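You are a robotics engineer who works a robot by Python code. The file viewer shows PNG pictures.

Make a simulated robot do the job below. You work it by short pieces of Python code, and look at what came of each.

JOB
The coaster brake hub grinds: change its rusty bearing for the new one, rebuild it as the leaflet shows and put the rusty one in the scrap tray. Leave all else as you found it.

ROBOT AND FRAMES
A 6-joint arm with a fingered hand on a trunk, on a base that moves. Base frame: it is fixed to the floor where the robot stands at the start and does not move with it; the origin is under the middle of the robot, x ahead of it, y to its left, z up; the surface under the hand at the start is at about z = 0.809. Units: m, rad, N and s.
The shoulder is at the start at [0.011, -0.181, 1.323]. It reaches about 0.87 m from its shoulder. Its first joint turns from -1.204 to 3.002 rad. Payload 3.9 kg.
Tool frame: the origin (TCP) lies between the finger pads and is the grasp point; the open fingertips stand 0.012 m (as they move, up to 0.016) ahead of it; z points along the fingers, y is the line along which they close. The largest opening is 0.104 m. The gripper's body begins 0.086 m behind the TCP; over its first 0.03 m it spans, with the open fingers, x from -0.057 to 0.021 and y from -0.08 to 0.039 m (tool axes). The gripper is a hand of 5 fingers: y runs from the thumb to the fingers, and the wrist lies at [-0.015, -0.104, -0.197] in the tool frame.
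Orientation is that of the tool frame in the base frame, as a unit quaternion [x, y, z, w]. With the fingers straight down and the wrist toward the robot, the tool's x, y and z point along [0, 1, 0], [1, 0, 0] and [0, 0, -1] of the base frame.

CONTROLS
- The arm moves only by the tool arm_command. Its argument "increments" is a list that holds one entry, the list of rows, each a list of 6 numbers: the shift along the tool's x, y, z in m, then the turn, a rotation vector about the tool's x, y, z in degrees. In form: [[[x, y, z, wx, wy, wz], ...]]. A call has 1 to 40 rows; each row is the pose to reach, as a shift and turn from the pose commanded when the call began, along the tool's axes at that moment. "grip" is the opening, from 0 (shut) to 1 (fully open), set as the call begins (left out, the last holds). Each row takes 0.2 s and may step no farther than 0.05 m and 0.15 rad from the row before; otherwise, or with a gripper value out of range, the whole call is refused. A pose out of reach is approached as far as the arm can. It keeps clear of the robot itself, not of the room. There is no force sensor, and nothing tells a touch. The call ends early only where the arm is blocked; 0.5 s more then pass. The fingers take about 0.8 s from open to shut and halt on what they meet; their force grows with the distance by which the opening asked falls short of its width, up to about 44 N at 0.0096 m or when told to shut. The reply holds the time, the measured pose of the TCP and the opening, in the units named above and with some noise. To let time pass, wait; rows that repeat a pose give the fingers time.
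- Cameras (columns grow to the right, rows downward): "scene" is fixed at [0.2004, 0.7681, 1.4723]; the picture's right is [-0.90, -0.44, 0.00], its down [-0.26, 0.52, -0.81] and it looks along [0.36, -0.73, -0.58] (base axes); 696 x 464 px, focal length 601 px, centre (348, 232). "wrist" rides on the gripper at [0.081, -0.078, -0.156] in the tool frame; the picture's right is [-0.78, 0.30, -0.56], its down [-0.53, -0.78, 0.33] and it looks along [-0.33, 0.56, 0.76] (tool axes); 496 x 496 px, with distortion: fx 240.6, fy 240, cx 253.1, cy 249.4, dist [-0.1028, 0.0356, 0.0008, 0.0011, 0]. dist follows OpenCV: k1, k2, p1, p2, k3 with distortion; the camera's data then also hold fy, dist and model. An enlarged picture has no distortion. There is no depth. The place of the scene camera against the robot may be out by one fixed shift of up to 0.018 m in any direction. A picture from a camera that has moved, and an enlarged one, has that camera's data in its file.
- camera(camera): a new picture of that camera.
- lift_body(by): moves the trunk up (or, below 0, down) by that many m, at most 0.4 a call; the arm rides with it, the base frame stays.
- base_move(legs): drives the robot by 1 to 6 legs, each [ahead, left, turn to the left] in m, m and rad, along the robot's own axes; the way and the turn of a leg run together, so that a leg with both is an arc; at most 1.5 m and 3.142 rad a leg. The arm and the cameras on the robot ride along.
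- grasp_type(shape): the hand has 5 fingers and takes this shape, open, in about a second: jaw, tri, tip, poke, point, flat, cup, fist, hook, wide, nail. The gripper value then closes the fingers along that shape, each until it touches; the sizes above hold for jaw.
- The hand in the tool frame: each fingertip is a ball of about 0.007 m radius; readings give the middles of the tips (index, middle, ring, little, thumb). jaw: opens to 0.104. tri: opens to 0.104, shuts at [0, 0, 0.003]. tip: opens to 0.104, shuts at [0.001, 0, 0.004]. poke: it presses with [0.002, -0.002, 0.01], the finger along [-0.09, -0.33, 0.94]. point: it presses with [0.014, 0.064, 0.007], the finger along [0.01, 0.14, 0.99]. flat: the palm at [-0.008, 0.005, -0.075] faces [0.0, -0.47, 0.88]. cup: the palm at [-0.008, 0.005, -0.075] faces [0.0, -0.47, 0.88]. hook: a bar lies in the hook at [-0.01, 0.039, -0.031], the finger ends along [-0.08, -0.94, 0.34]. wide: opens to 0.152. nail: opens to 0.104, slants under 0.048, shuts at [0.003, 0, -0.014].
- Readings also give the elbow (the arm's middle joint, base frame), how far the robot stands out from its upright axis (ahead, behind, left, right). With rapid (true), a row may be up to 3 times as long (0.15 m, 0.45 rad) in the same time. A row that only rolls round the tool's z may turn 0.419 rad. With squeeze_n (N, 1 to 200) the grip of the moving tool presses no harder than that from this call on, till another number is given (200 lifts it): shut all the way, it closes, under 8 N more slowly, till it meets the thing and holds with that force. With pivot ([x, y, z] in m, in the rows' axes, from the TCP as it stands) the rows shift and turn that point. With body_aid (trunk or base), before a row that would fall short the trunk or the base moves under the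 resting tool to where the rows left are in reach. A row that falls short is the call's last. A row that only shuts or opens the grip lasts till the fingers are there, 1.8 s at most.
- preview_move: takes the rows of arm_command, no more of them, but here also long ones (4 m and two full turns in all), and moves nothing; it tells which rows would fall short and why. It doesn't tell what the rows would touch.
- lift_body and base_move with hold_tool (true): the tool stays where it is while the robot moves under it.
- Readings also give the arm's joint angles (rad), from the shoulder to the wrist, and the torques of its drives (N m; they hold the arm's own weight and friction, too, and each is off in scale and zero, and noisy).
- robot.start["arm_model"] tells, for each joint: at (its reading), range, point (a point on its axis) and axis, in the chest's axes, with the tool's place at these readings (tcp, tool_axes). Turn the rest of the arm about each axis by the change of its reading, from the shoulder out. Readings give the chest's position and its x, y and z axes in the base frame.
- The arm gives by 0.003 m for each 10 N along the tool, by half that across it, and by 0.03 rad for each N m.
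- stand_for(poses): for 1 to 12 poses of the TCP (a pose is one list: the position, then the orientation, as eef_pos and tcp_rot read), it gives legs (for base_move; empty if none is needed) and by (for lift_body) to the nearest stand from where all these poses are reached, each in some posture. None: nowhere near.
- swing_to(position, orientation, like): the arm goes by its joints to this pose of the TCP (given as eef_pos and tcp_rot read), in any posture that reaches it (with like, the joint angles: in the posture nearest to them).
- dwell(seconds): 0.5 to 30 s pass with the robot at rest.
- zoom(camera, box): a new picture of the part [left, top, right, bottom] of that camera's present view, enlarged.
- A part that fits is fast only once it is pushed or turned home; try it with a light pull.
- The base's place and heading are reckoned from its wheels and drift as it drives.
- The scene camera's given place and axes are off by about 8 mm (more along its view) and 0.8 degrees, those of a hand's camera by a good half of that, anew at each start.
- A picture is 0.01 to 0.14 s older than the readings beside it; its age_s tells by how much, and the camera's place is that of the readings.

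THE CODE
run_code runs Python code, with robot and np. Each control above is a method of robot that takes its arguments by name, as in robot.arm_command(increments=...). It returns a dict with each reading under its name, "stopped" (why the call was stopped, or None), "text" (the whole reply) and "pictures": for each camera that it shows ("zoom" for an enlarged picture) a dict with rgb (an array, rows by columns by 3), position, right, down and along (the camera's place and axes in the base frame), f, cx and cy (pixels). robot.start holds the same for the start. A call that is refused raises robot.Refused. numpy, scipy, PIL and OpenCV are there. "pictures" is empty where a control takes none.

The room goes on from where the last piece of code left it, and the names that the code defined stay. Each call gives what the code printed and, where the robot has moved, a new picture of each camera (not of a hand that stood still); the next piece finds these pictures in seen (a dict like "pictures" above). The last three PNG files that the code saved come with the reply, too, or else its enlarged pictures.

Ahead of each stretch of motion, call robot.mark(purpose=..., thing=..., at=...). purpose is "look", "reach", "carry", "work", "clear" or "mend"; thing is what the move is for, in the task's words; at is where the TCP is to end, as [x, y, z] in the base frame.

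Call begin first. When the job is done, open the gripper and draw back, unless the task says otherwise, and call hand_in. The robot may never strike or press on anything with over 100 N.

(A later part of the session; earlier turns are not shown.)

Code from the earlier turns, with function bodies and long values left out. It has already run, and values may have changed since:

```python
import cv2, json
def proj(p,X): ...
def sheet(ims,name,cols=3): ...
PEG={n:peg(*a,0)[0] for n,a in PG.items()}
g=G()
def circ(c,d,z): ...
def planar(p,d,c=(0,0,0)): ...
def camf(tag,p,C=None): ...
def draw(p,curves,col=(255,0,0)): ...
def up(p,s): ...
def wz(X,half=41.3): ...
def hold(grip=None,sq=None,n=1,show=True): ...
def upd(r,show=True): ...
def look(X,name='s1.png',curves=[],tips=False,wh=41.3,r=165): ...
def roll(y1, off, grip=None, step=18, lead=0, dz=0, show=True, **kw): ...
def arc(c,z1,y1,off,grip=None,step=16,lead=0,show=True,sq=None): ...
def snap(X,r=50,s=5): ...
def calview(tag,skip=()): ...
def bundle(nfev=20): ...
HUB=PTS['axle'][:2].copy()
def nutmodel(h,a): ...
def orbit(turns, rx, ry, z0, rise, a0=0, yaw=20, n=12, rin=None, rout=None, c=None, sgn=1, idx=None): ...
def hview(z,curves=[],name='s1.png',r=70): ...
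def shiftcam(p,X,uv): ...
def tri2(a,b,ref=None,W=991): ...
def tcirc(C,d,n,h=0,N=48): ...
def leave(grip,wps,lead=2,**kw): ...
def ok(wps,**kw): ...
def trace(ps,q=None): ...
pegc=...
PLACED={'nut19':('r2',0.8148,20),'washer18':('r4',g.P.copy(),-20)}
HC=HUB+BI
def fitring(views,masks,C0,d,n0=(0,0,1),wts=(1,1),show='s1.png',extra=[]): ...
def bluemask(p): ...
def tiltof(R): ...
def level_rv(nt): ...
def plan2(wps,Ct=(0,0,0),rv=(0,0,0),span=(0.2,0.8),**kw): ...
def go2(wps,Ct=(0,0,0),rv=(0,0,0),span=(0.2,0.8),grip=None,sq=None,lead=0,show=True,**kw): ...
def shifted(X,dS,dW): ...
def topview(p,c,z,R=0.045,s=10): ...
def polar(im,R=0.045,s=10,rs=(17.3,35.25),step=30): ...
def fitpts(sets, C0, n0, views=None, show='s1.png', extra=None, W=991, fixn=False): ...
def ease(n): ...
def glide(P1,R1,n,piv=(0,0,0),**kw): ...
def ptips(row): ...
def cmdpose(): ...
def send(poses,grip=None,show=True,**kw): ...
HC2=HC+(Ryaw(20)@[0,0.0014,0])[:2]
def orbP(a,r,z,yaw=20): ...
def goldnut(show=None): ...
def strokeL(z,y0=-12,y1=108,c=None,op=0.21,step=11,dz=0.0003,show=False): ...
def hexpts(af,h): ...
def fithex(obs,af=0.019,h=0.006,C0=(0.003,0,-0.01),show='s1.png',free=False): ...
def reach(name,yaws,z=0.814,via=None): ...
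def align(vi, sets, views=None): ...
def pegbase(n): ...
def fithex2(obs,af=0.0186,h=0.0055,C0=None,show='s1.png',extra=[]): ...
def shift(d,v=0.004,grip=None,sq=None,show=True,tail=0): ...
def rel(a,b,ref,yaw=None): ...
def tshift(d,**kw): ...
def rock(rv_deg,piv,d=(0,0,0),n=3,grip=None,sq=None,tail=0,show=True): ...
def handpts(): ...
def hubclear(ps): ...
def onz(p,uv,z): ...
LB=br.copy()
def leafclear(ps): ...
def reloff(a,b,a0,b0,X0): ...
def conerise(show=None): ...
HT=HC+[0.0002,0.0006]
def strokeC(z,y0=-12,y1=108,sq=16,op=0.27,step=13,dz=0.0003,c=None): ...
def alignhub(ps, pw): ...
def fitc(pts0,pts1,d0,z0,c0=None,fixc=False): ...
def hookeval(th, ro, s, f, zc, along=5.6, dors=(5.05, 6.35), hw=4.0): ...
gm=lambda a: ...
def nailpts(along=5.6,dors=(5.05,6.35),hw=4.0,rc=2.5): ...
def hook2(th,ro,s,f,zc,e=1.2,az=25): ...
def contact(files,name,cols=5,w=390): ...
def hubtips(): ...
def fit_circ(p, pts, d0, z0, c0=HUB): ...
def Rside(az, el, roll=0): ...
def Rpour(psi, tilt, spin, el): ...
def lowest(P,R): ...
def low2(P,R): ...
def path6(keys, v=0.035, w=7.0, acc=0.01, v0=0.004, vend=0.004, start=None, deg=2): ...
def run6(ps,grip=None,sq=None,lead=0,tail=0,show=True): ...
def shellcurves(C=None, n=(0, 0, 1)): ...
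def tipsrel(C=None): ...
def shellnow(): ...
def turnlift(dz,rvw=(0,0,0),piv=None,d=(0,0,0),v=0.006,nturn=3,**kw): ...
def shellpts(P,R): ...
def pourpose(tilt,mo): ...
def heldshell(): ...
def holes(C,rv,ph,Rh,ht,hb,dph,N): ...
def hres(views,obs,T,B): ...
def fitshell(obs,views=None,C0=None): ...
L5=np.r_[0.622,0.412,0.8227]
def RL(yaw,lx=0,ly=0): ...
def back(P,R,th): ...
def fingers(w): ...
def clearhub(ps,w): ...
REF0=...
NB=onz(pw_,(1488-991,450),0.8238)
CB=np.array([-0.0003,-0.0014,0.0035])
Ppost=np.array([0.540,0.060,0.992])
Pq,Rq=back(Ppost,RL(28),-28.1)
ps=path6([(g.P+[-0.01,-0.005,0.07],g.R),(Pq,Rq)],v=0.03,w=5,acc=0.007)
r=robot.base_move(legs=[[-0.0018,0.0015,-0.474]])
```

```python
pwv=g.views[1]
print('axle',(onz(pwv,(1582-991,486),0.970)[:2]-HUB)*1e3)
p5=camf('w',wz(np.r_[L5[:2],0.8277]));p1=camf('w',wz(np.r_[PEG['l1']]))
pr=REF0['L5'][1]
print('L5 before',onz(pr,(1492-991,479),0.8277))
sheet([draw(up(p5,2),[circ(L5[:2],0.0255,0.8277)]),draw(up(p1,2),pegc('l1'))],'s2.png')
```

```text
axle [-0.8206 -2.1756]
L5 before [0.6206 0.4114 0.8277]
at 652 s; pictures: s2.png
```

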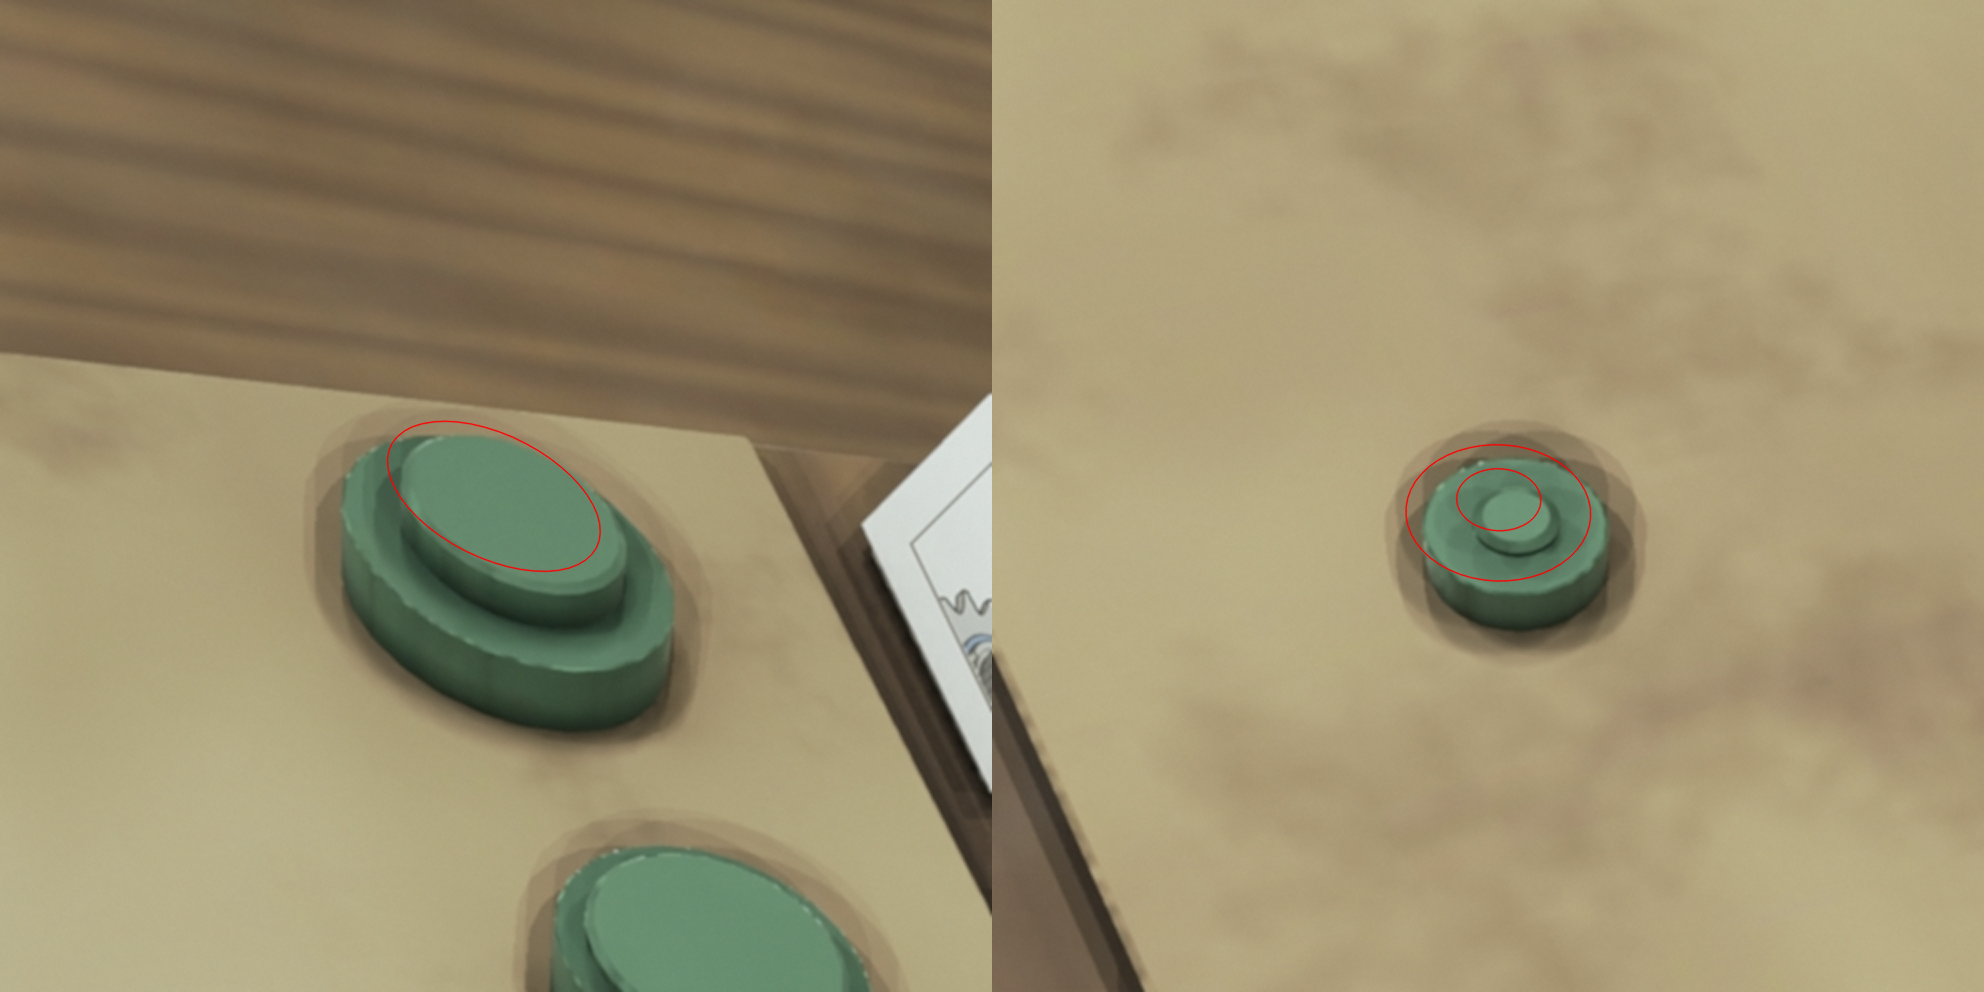

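```python
def plane(p,x0,y0,nx,ny,z,res=0.0005):
    X,Y=np.meshgrid(x0+np.arange(nx)*res,y0+np.arange(ny)*res);uv=proj(p,np.c_[X.ravel(),Y.ravel(),np.full(X.size,z)]).reshape(ny,nx,2).astype(np.float32)
    return cv2.remap(p['rgb'],uv[...,0],uv[...,1],cv2.INTER_CUBIC)
pa=camf('w',REF0['full']);pb_=camf('w',robot.camera(camera='wrist')['pictures']['wrist'])
feats={'L5':(0.621,0.4115,0.825,0.03),'L4':(0.6126,0.3429,0.823,0.028),'L2':(0.5939,0.2036,0.825,0.028),'l1':(0.4893,0.2176,0.820,0.016),'l2':(0.5081,0.3569,0.825,0.016),'driver':(0.5845,0.134,0.855,0.024),'corner':(0.437,0.102,0.8087,0.015)}
A_=[];B_=[]
for k,(x,y,z,h) in feats.items():
    n=int(2*h/0.0005);a=plane(pa,x-h,y-h,n,n,z);b=plane(pb_,x-h,y-h,n,n,z)
    f=lambda im:cv2.GaussianBlur(im[...,0].astype(np.float32),(0,0),1.5)
    try:
        cc_,M=cv2.findTransformECC(f(a),f(b),np.eye(2,3,dtype=np.float32),cv2.MOTION_TRANSLATION,(3,100,1e-6))
        print(k,round(cc_,3),(M[:,2]*0.5).round(2))
        if cc_>0.9:A_.append((x,y));B_.append(M[:,2]*0.0005)
    except Exception as e:print(k,'fail')
A_.append(HUB);B_.append((-0.0008,-0.0022));A_.append(HUB);B_.append((-0.0008,-0.0022))
A_=np.array(A_);B_=np.array(B_);dA=A_-HUB
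M=np.vstack([np.c_[np.ones(len(dA)),np.zeros(len(dA)),-dA[:,1]],np.c_[np.zeros(len(dA)),np.ones(len(dA)),dA[:,0]]]);sol=np.linalg.lstsq(M,np.r_[B_[:,0],B_[:,1]],rcond=None)[0]
print(sol[:2]*1e3,np.degrees(sol[2]),((M@sol-np.r_[B_[:,0],B_[:,1]])*1e3).round(1))
```

```text
L5 0.616 [ 0.06 -3.81]
L4 0.982 [ 0.55 -2.79]
L2 0.963 [-0.36 -2.36]
l1 0.96 [-0.26 -2.29]
l2 0.955 [ 0.37 -1.8 ]
driver 0.87 [ 0.82 -2.43]
corner fail
[-0.8824 -2.1758] -0.21675238667660557 [-0.2  0.2  0.1  0.  -0.1 -0.1  0.2 -0.1  0.2 -0.4  0.   0. ]
at 652 s; pictures: none, as the robot has not moved
```

```python
HUB0=np.array(HUB).copy();ODt=sol[:2].copy();ODr=sol[2]
def od(x):
    x=np.array(x,float).copy();c,s=np.cos(ODr),np.sin(ODr);x[:2]=np.array([[c,-s],[s,c]])@(x[:2]-HUB0)+HUB0+ODt;return x
_camf0=camf
def camf(tag,p,C=None):
    q=_camf0(tag,p,C)
    return planar(q,np.r_[ODt,ODr],np.r_[HUB0,0]) if tag=='S' else q
HUB=od(HUB);HC=od(HC);HC2=od(HC2);HT=od(HT);LB=od(LB)
PEG={k:od(v) for k,v in PEG.items()}
AT={k:(od(v[1]) if np.ndim(v[1]) else None) for k,v in PLACED.items()}
XB=np.r_[HUB,0.919];XS=np.r_[HUB,0.8895]
print(HUB,HC,HC2,HT)
CBh=np.array([0.0002,-0.0018,0.0050])
ps=plan2([(*HUB,0.992,20,0.025),(*HUB,0.975,20,0.008),(*HUB,0.933,20,0.014)],CBh,(0,0,0),blend=0.012)
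print(len(ps),[(np.round(P+R@CBh-np.r_[HUB,0],4)).tolist() for P,R in ps])
robot.mark(purpose='carry',thing='new bearing',at=ps[-1][0].round(4).tolist())
run6(ps)
look(np.r_[HUB,0.928],'s1.png',r=170,wh=50)
```

```text
[0.5116 0.0148] [0.5118 0.0137] [0.5131 0.0142] [0.512  0.0143]
9 [[0.0206, 0.0365, 0.9895], [0.011, 0.0194, 0.9907], [0.0027, 0.0047, 0.9913], [0.0001, 0.0001, 0.9856], [0.0, 0.0, 0.9781], [0.0, 0.0, 0.9684], [0.0, 0.0, 0.9552], [0.0, 0.0, 0.942], [0.0, 0.0, 0.933]]
t 654.4  pos [0.512  0.0142 0.9369] yaw 19.9 err [-1.4 -1.  -1.1] [ 0.04 -0.09 -0.11] w 0.0332 tq [6.89, 3.86, 7.24, -0.58, 0.98, -0.1] tips [[9.3, 22.5, 4.3], [-7.9, 23.6, 4.0], [-1.1, -27.3, 3.2]]
at 654 s; pictures: scene, wrist, s1.png
```

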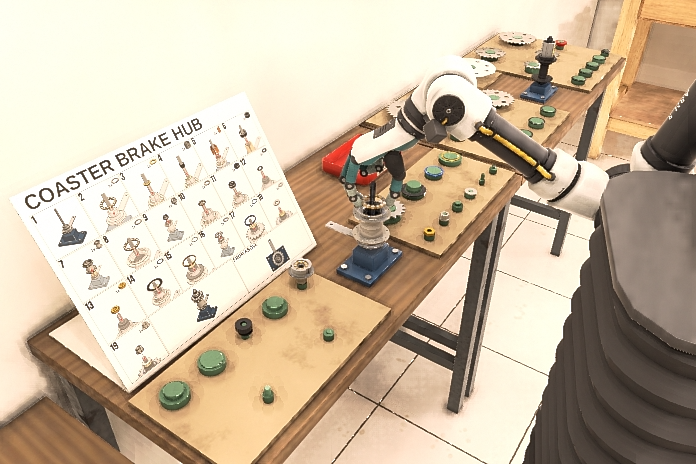

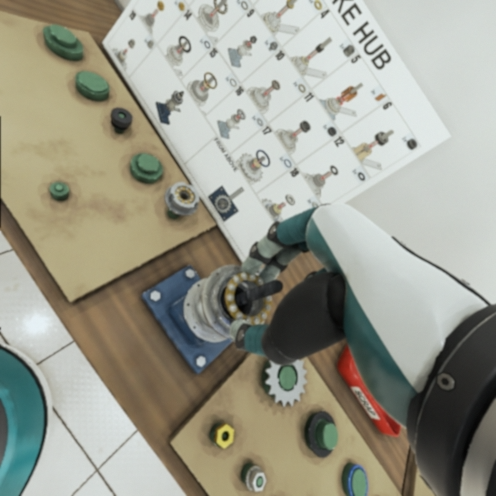

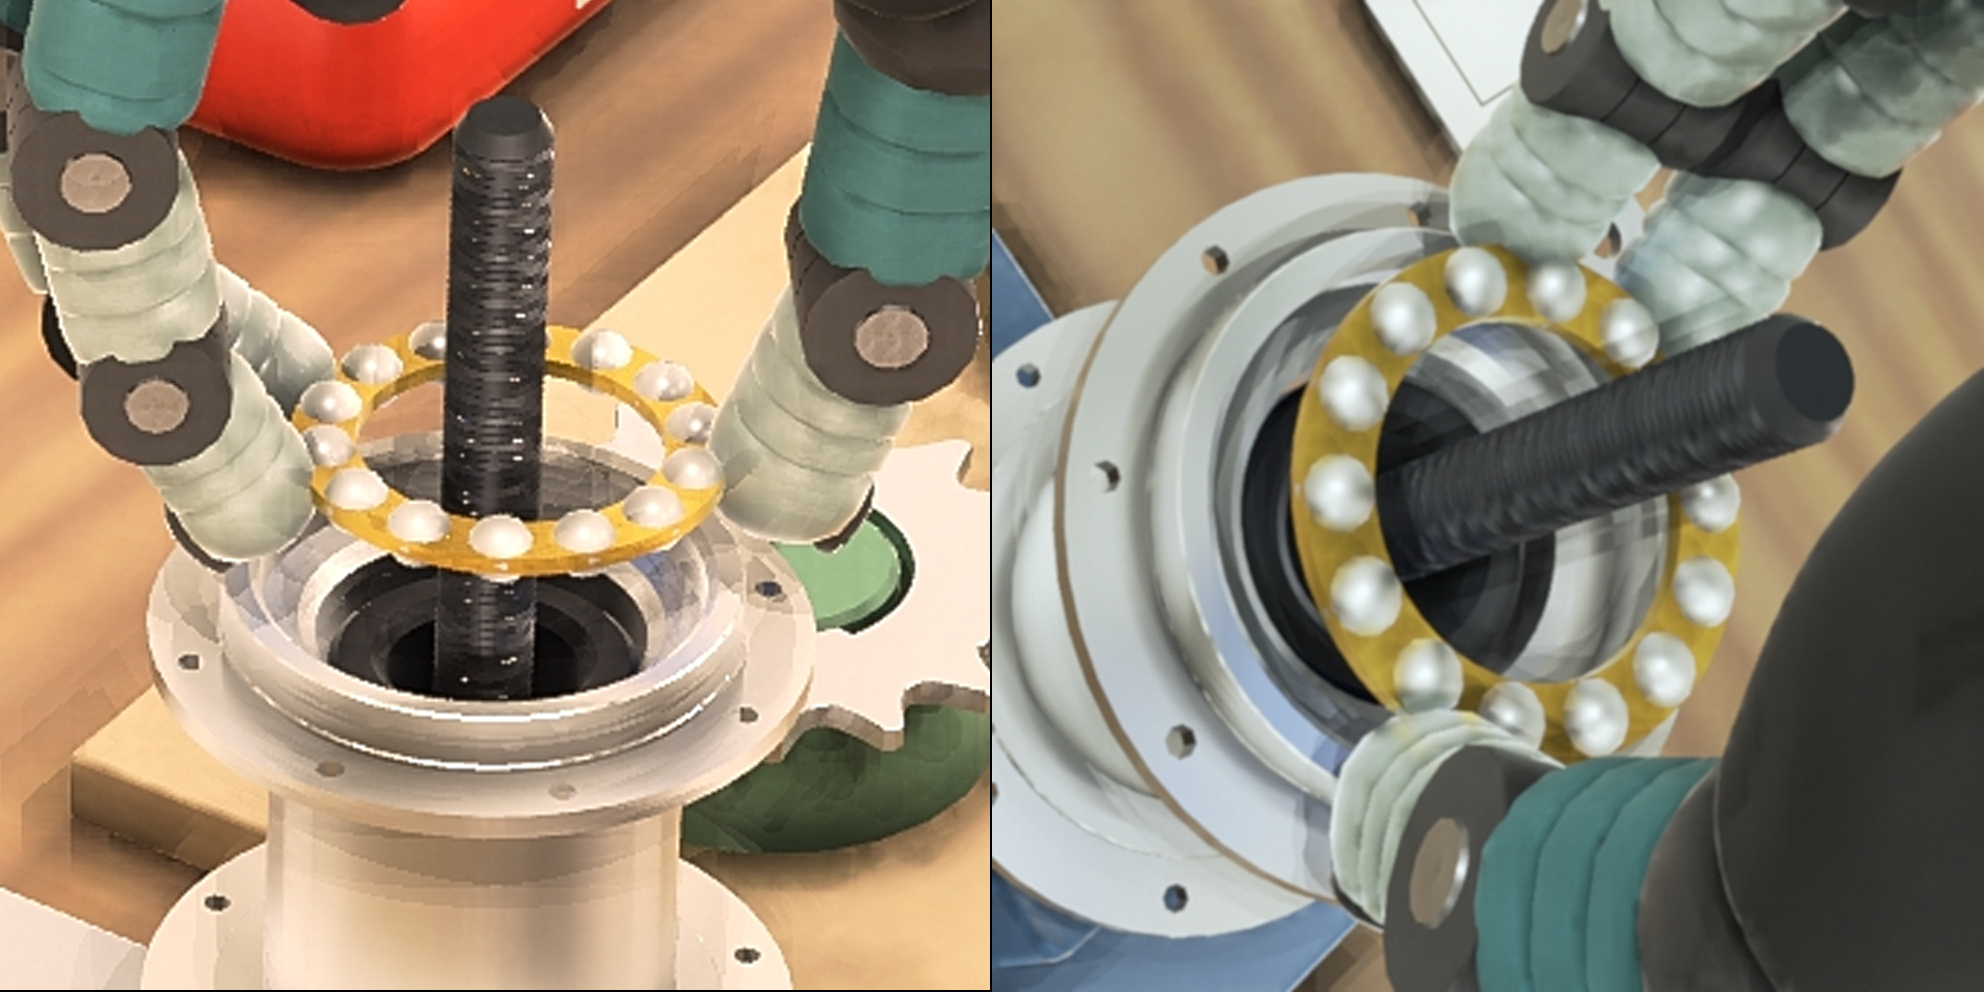

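```python
alignhub((504,115),(1813,371))
Cb,nb,rms=fitpts([(0,0.0356,0.0012,[(331,402),(330,448),(357,492),(418,522),(500,537),(584,531),(653,508),(692,470),(697,424),(663,381),(601,350),(372,365)]),(1,0.0356,0.0012,[(1476,283),(1555,290),(1629,333),(1704,592),(1664,669),(1595,716),(1510,716),(1428,676),(1366,596),(1339,492),(1353,392),(1403,318)])],np.r_[HUB,0.932],(0,0,1),show=None)
print((Cb-np.r_[HUB,0.9165])*1e3,np.degrees(nb[:2]),rms)
fitshell([(0,'t',[(189,661),(330,768),(563,792),(748,715),(768,589)]),(0,'b',[(217,902),(747,955)]),(1,'t',[(1214,260),(1105,475),(1181,742),(1419,213)]),(1,'b',[(1029,375),(1175,897)])],C0=np.r_[HUB,0.89])
tipsrel(np.r_[HUB,0.9165])
```

```text
shift [-5.2 -1.5]
shift [3.  2.9]
[-1.4591 -0.9609 16.8701] [ 0.2092 -0.2802] 0.16353630346341527
centre rel [ 0.89 -0.46 -0.34] n deg [-0.07 -0.16] tail rel [ 0.9 -0.4] rms 2.32
tips rel [[18.3, 15.9, 16.2], [25.2, 0.1, 16.5], [5.6, -25.7, 86.2], [7.5, -37.7, 91.1], [-24.9, -10.9, 17.2]]
at 654 s; pictures: none, as the robot has not moved
```

```python
d=np.array([0.0021,0.0005,-0.0072])
robot.mark(purpose='carry',thing='new bearing',at=(g.P+d).round(4).tolist())
shift(d,v=0.0025)
tipsrel(np.r_[HUB,0.9165])
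look(np.r_[HUB,0.928],'s1.png',curves=[circ(HUB+[0.0009,-0.0004],0.042,g.mP[2]-0.0035+0.0011)],r=170,wh=50)
```

```text
t 655.5  pos [0.5158 0.0174 0.9319] yaw 19.8 err [0.4 1.7 1.1] [-0.08 -0.29 -0.18] w 0.034 tq [6.15, 2.91, 7.02, -0.53, 0.76, -0.06] tips [[9.3, 22.5, 4.3], [-7.9, 23.6, 4.0], [1.4, -27.4, 2.9]]
tips rel [[22.3, 19.0, 11.1], [29.1, 3.2, 11.5], [9.2, -22.4, 81.2], [11.1, -34.5, 86.2], [-22.0, -5.4, 12.4]]
at 656 s; pictures: scene, wrist, s1.png
```

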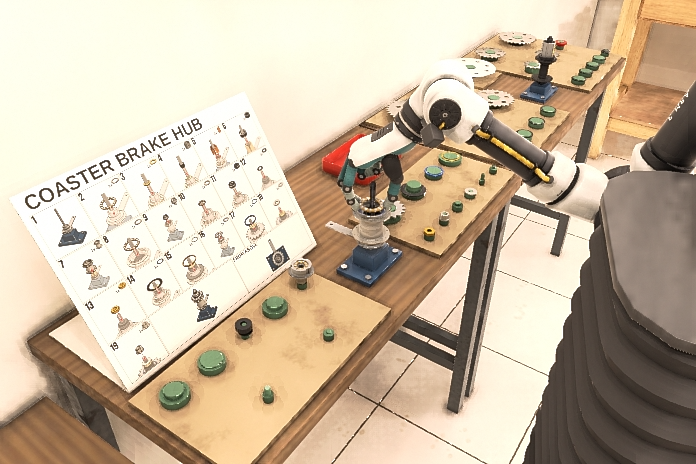

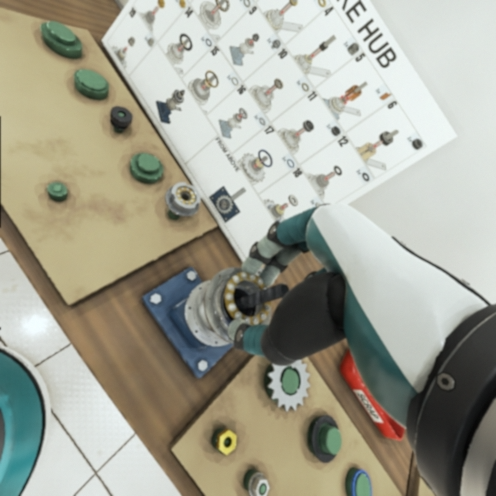

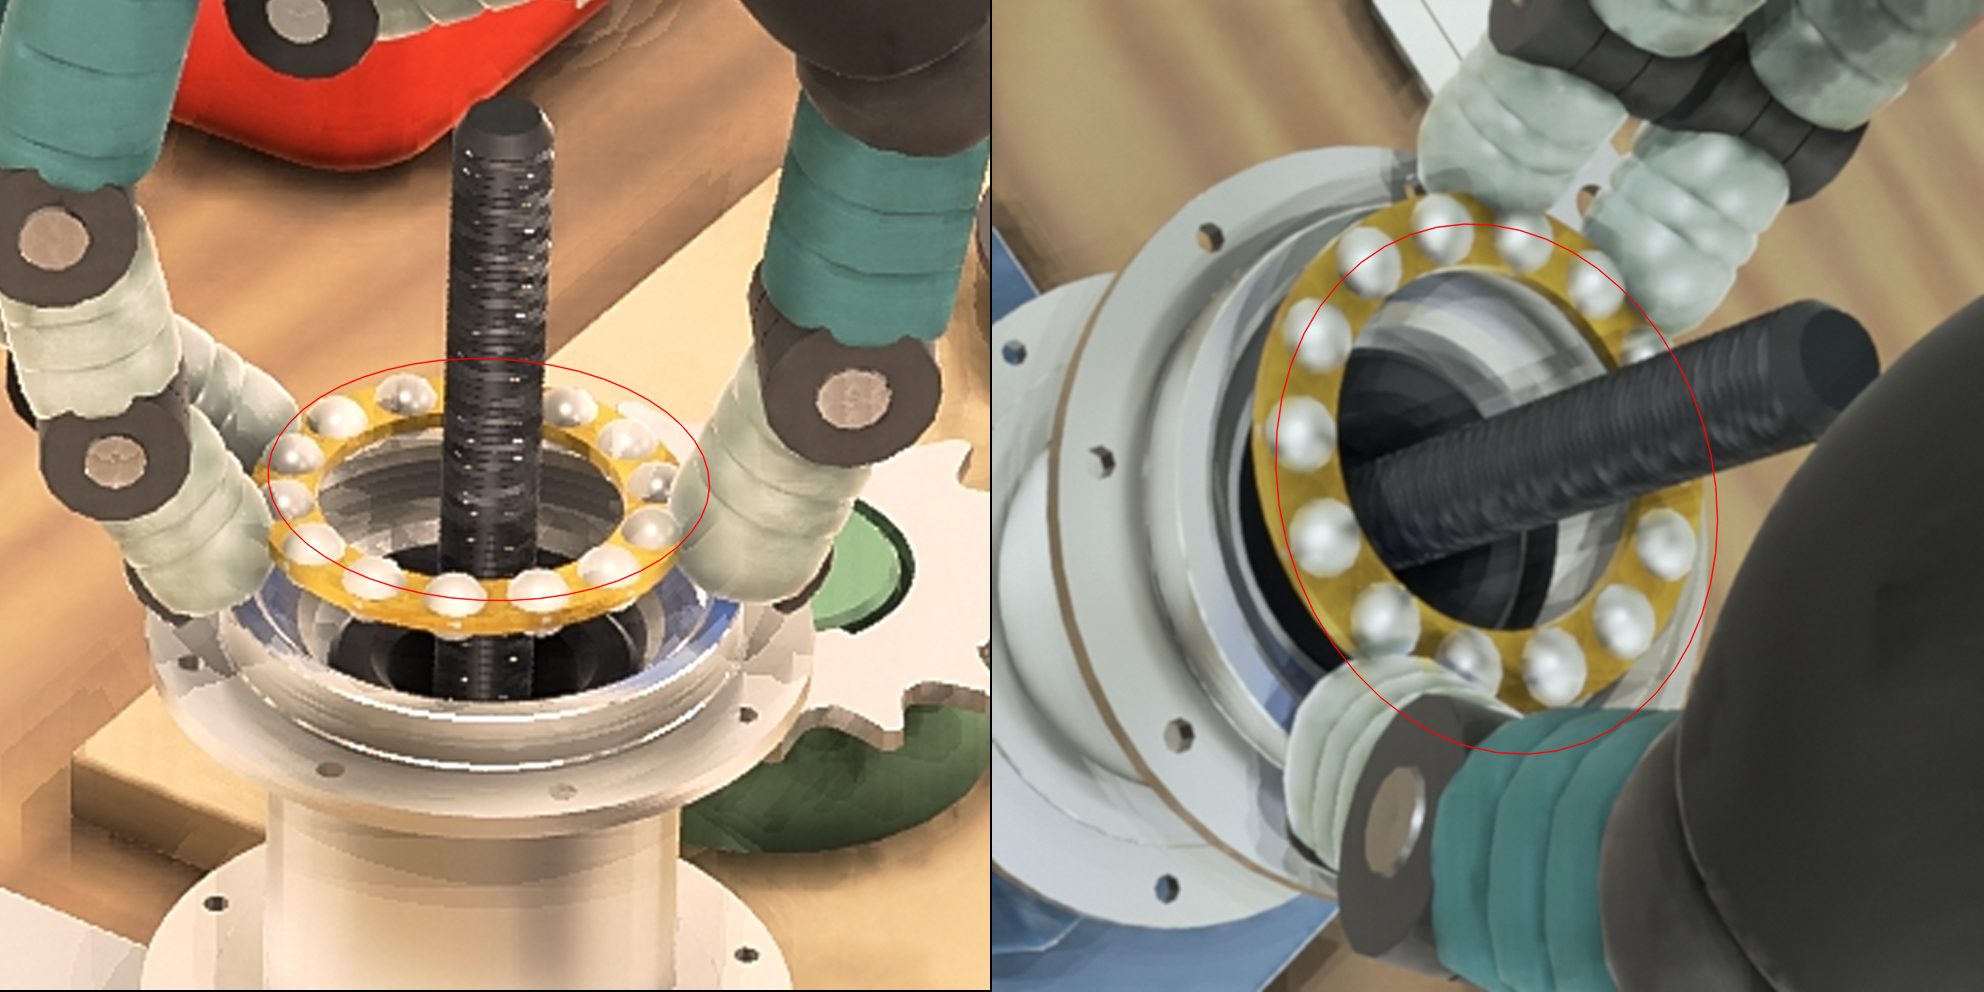

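```python
d=np.array([-0.0009,-0.0022,-0.0018])
robot.mark(purpose='carry',thing='new bearing',at=(g.P+d).round(4).tolist())
shift(d,v=0.0015)
e=(g.mP-np.array([0.512,0.0142,0.9369]))*1e3+np.array([-1.46,-0.96,16.87]);print('bearing rel axle',e.round(1))
if np.hypot(e[0]-0.9,e[1]+0.45)<1.3:
    robot.mark(purpose='clear',thing='new bearing',at=g.P.round(4).tolist())
    hold(0.45,9,n=2)
look(np.r_[HUB,0.928],'s1.png',r=170,wh=50)
```

```text
t 656.3  pos [0.5149 0.0152 0.931 ] yaw 19.9 err [0.3 1.7 2. ] [ 0.13 -0.41 -0.07] w 0.0342 tq [4.83, 3.71, 4.97, -0.6, 0.17, -0.14] tips [[9.3, 22.5, 4.3], [-9.5, 22.2, 3.9], [1.4, -27.4, 2.9]]
bearing rel axle [ 1.4  0.1 11. ]
t 657.8  pos [0.5141 0.0148 0.9283] yaw 19.8 err [-0.4  1.2 -0.7] [ 0.12 -0.14 -0.16] w 0.046 tq [6.83, 4.05, 6.99, -0.53, 0.91, -0.05] tips [[8.5, 30.6, 3.3], [-7.4, 30.5, 3.9], [0.3, -31.9, 3.0]]
at 658 s; pictures: scene, wrist, s1.png
```

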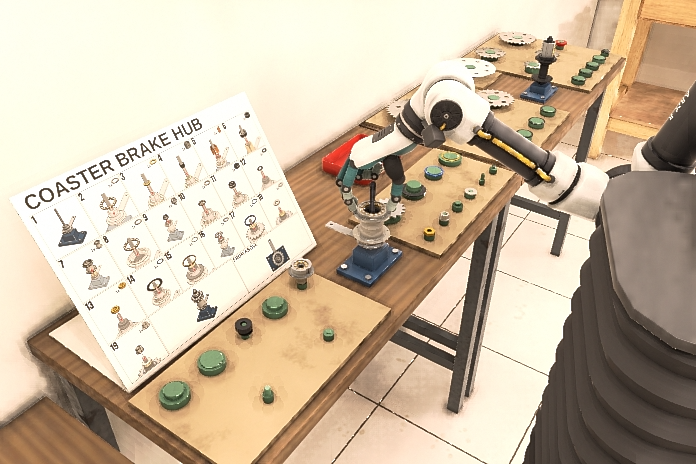

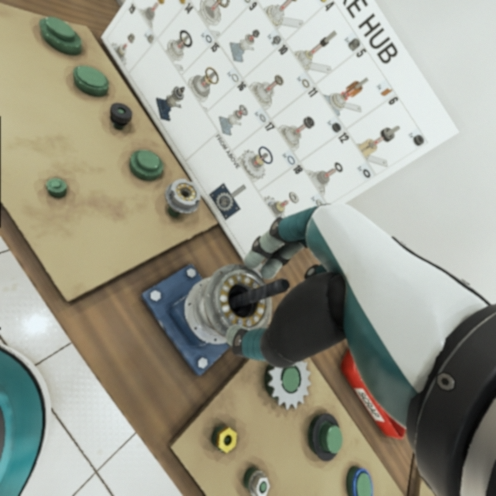

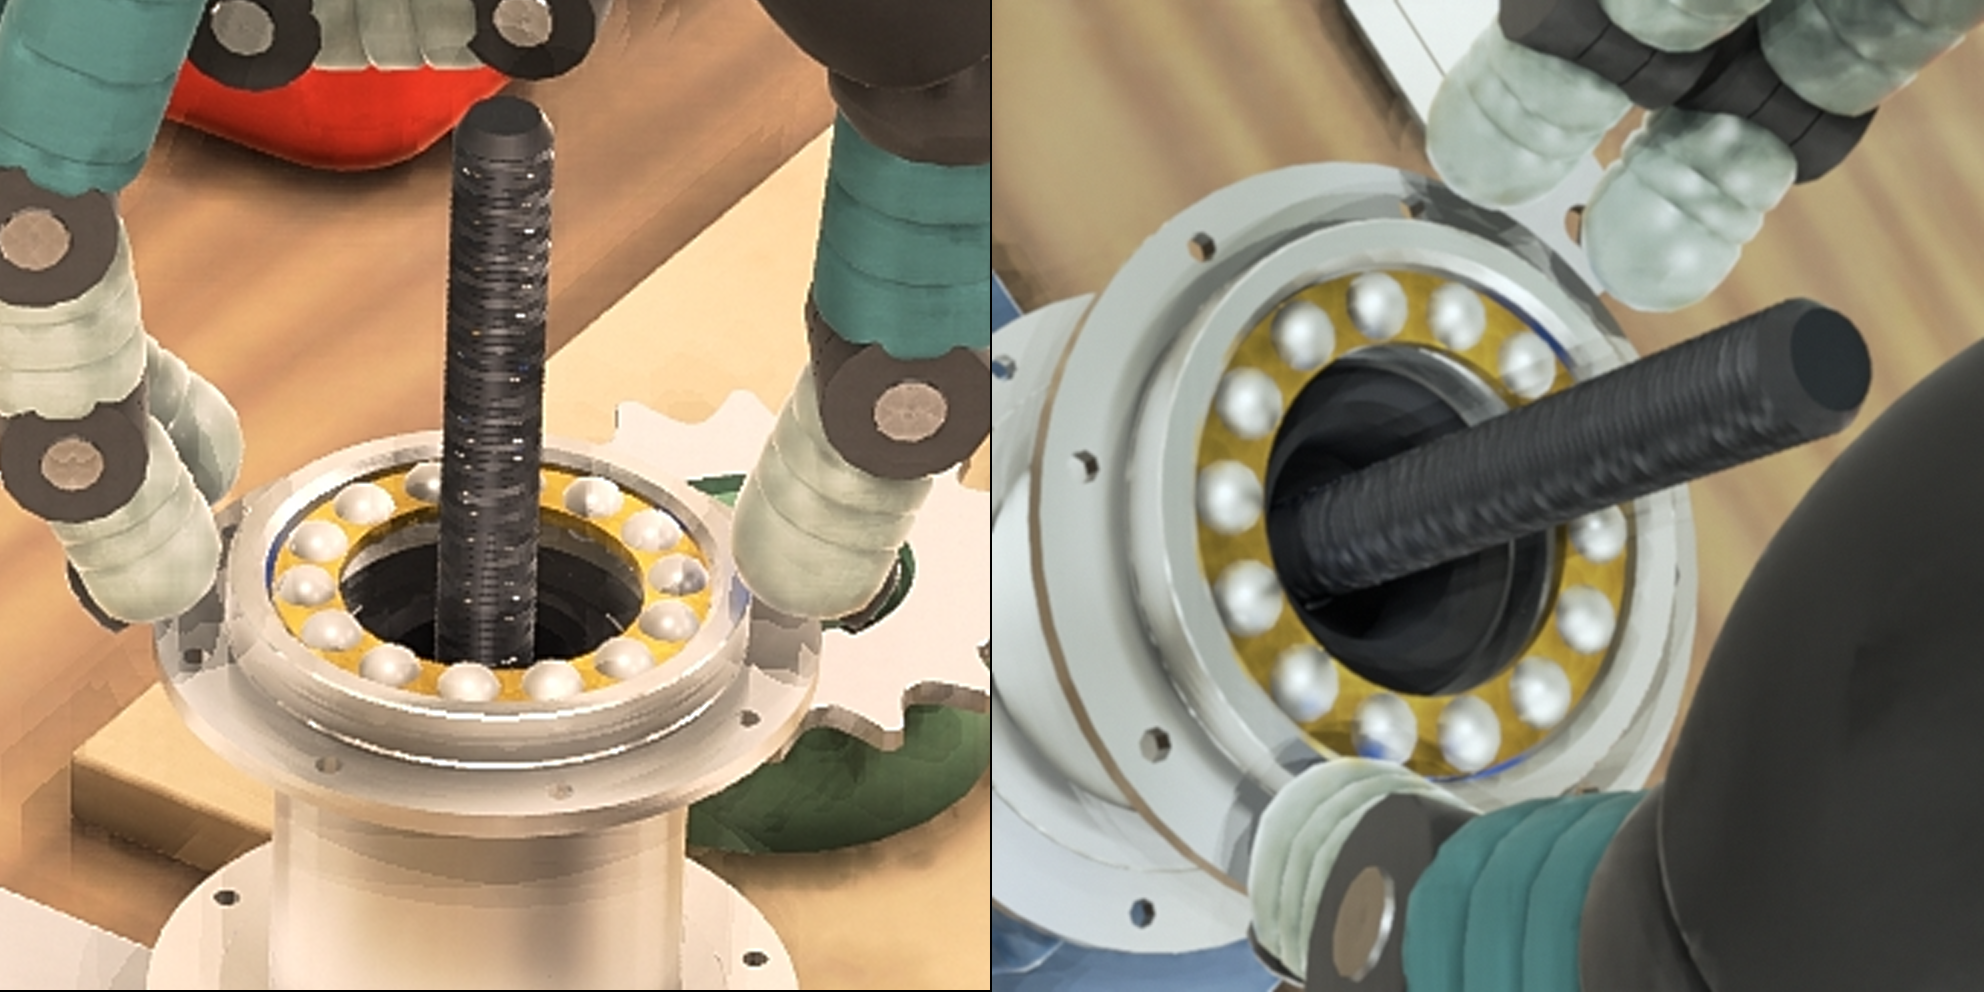

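```python
Pd_=od([0.5848,0.1311,0.8568]);print(Pd_)
ps=plan2([(*g.P[:2],0.975,22),(0.575,0.118,0.945,32),(*Pd_[:2],0.90,32),(*Pd_[:2],0.866,32,0.012)],blend=0.03,vend=0.003)
print(len(ps),trace(ps)[:3],leafclear(ps),clearhub(ps,0.046))
robot.mark(purpose='reach',thing='driver',at=Pd_.round(4).tolist())
run6(ps,sq=10)
look(np.r_[Pd_[:2],0.85],'s1.png',r=200,wh=50)
```

```text
[0.5843 0.1286 0.8568]
11 (np.float64(2.8165048848037806e-05), np.float64(0.11978343389142498), np.float64(1.2277921317416516)) 22 [ 7. 15.  2. 19. 43. 55. 43. 38. 37. 35. 31.]
t 660.6  pos [0.5833 0.1323 0.8656] yaw 32.1 err [-1.   3.7 -0.4] [-0.04 -0.09  0.14] w 0.046 tq [9.14, -1.88, 8.03, -0.44, 0.85, 0.0] tips [[8.5, 30.6, 3.3], [-7.4, 30.5, 3.9], [0.3, -31.9, 3.0]]
at 661 s; pictures: scene, wrist, s1.png
```

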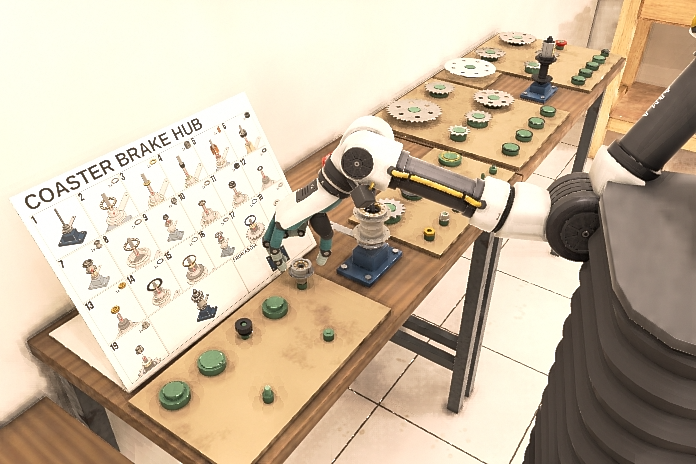

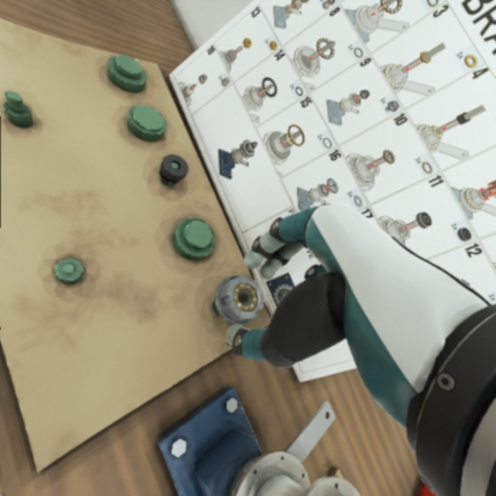

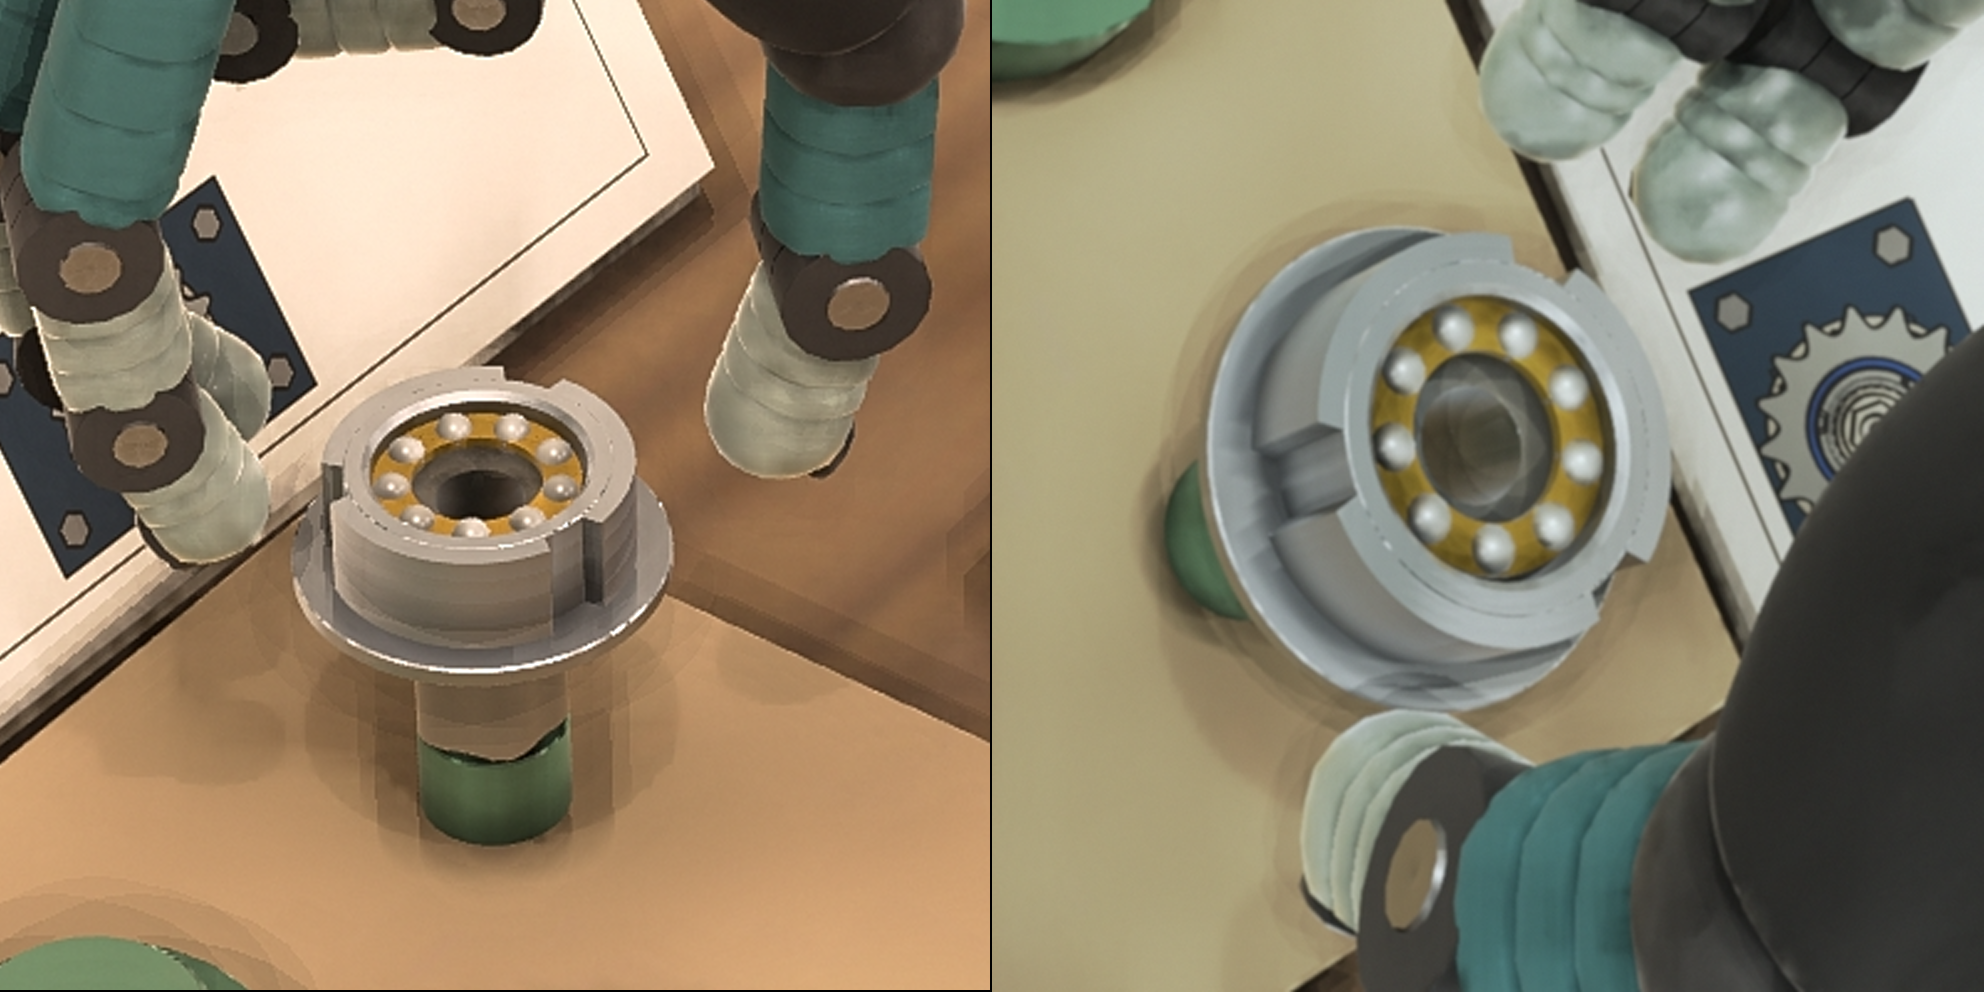

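```python
Cd,nd,rms=fitpts([(0,0.0346,0,[(323,452),(370,390),(440,368),(490,367),(600,398),(636,460),(620,505),(520,555),(440,561),(360,535)]),(1,0.0346,0,[(1318,410),(1335,310),(1400,245),(1480,233),(1610,305),(1665,400),(1668,510),(1570,635),(1500,648),(1400,600),(1350,540)]),(0,0.042,-0.012,[(292,552),(330,628),(480,668),(620,625),(673,548)]),(1,0.042,-0.012,[(1212,440),(1250,300),(1380,229),(1260,600),(1400,695)])],np.r_[Pd_[:2],0.856],(0,0,1),show='s2.png')
print(Cd,np.degrees(nd[:2]),rms,PEG['L1'])
print('rel tool',(g.mR.T@(Cd-g.mP)*1e3).round(1))
```

```text
[0.5834 0.1331 0.858 ] [-0.0933 -0.3013] 0.38057772670320555 [0.584  0.1316 0.8341]
rel tool [0.6 0.5 7.6]
at 661 s; pictures: s2.png
```

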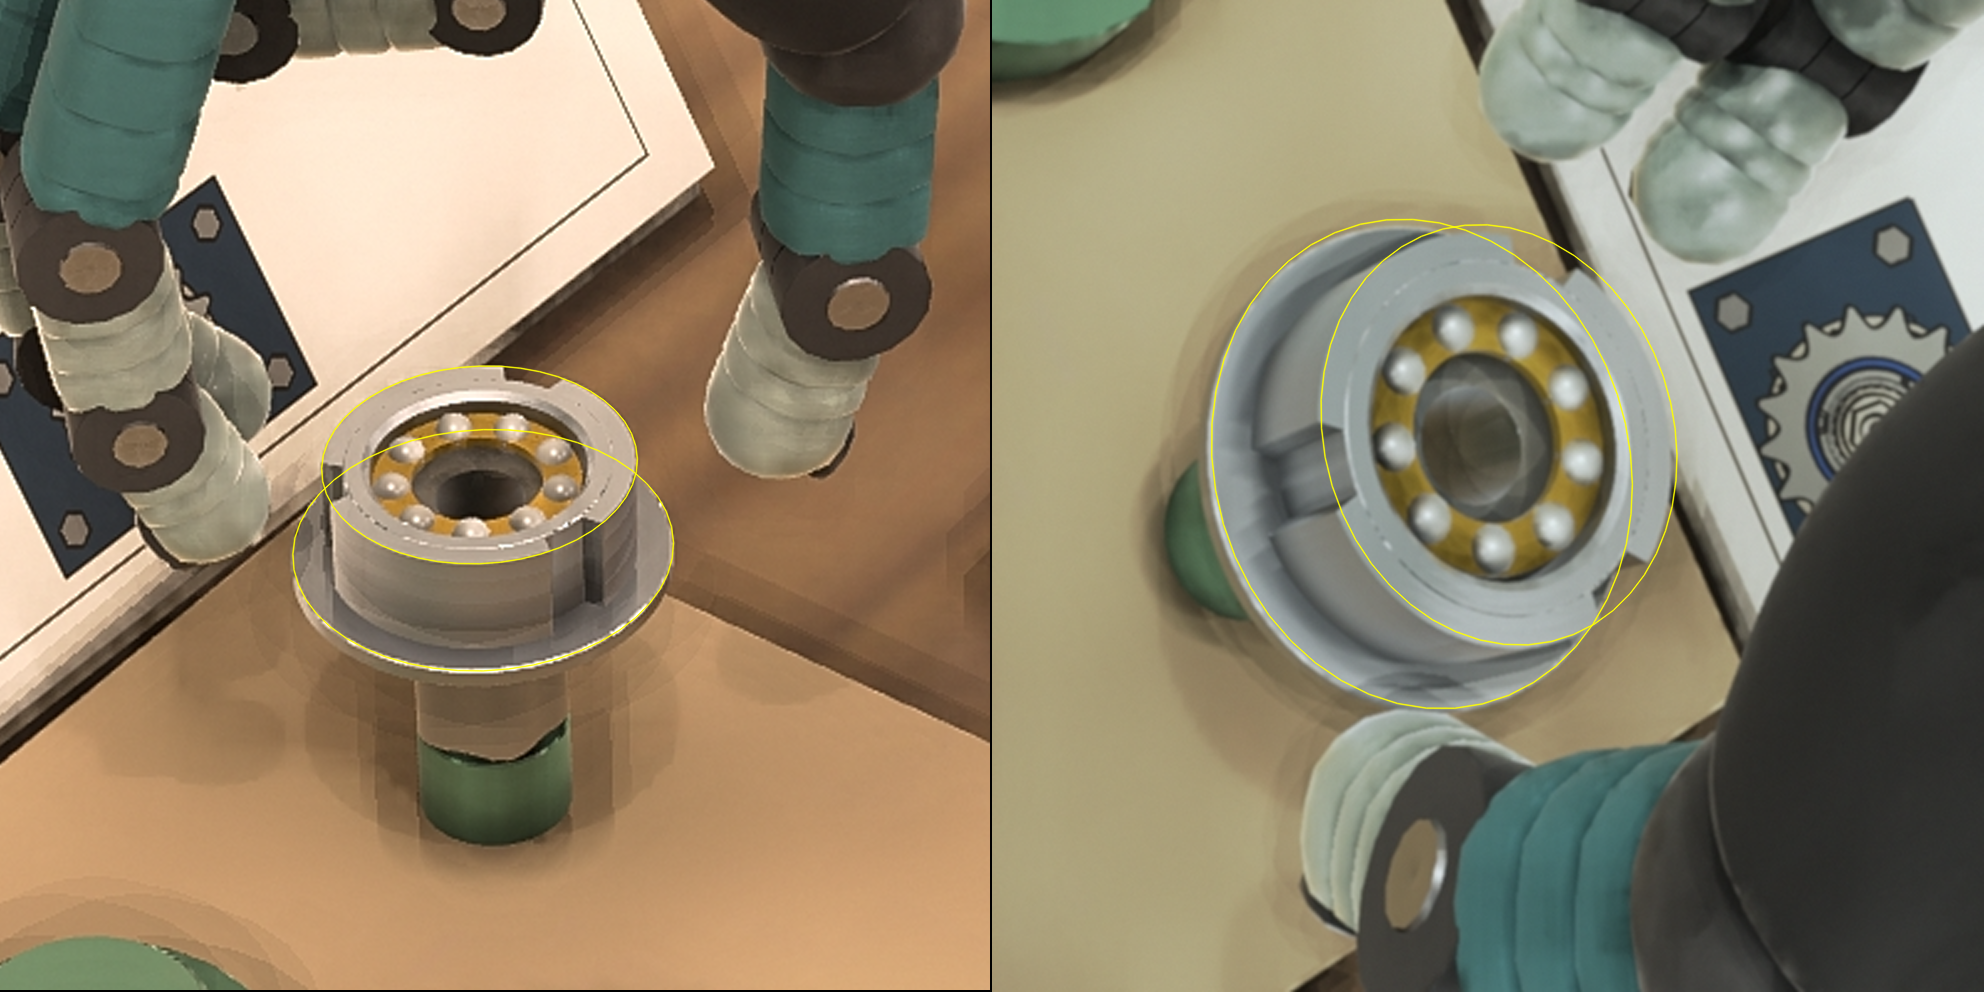

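```python
def goto(Pm,grip=None,sq=None,v=0.003,k=0.6,bias=(0,0,-0.0007),show=True):
    # bring the measured TCP to Pm; part of the present following error is taken to persist
    e=g.mP-g.P;return shift(np.array(Pm)-k*np.r_[e[:2],0]+np.array(bias)-g.P,v=v,grip=grip,sq=sq,show=show)
Pm=Cd-g.R@np.array([-0.0004,0.0006,-0.0003]);print(Pm)
robot.mark(purpose='reach',thing='driver',at=Pm.round(4).tolist())
goto(Pm,grip=0.39)
e=(g.mP-Pm)*1e3;print(e.round(1))
if np.abs(e[:2]).max()<1.6 and abs(e[2])<1.5:
    hold(0,10,n=1)
    tipsrel(Cd)
look(np.r_[Pd_[:2],0.85],'s1.png',r=200,wh=50)
```

```text
[0.5827 0.1331 0.8577]
t 661.8  pos [0.5828 0.1336 0.8577] yaw 32.1 err [-0.5  2.7  0.6] [ 0.08 -0.1   0.11] w 0.0395 tq [9.3, -2.16, 7.67, -0.44, 0.93, -0.12] tips [[9.1, 26.7, 3.3], [-8.6, 27.1, 3.6], [-0.2, -27.9, 2.7]]
[ 0.1  0.5 -0.1]
t 663.2  pos [0.5834 0.1339 0.8581] yaw 32.1 err [0.1 3.  1.1] [ 0.12 -0.13  0.11] w 0.0287 tq [9.33, -1.48, 8.04, -0.54, 0.76, -0.04] tips [[9.8, 21.6, 3.4], [-9.1, 20.6, 3.9], [0.9, -22.7, 3.0]]
tips rel [[13.1, 20.6, -3.3], [22.3, 4.1, -3.8], [7.3, -24.3, 61.1], [13.1, -33.4, 66.7], [-19.7, -10.4, -3.0]]
at 663 s; pictures: scene, wrist, s1.png
```

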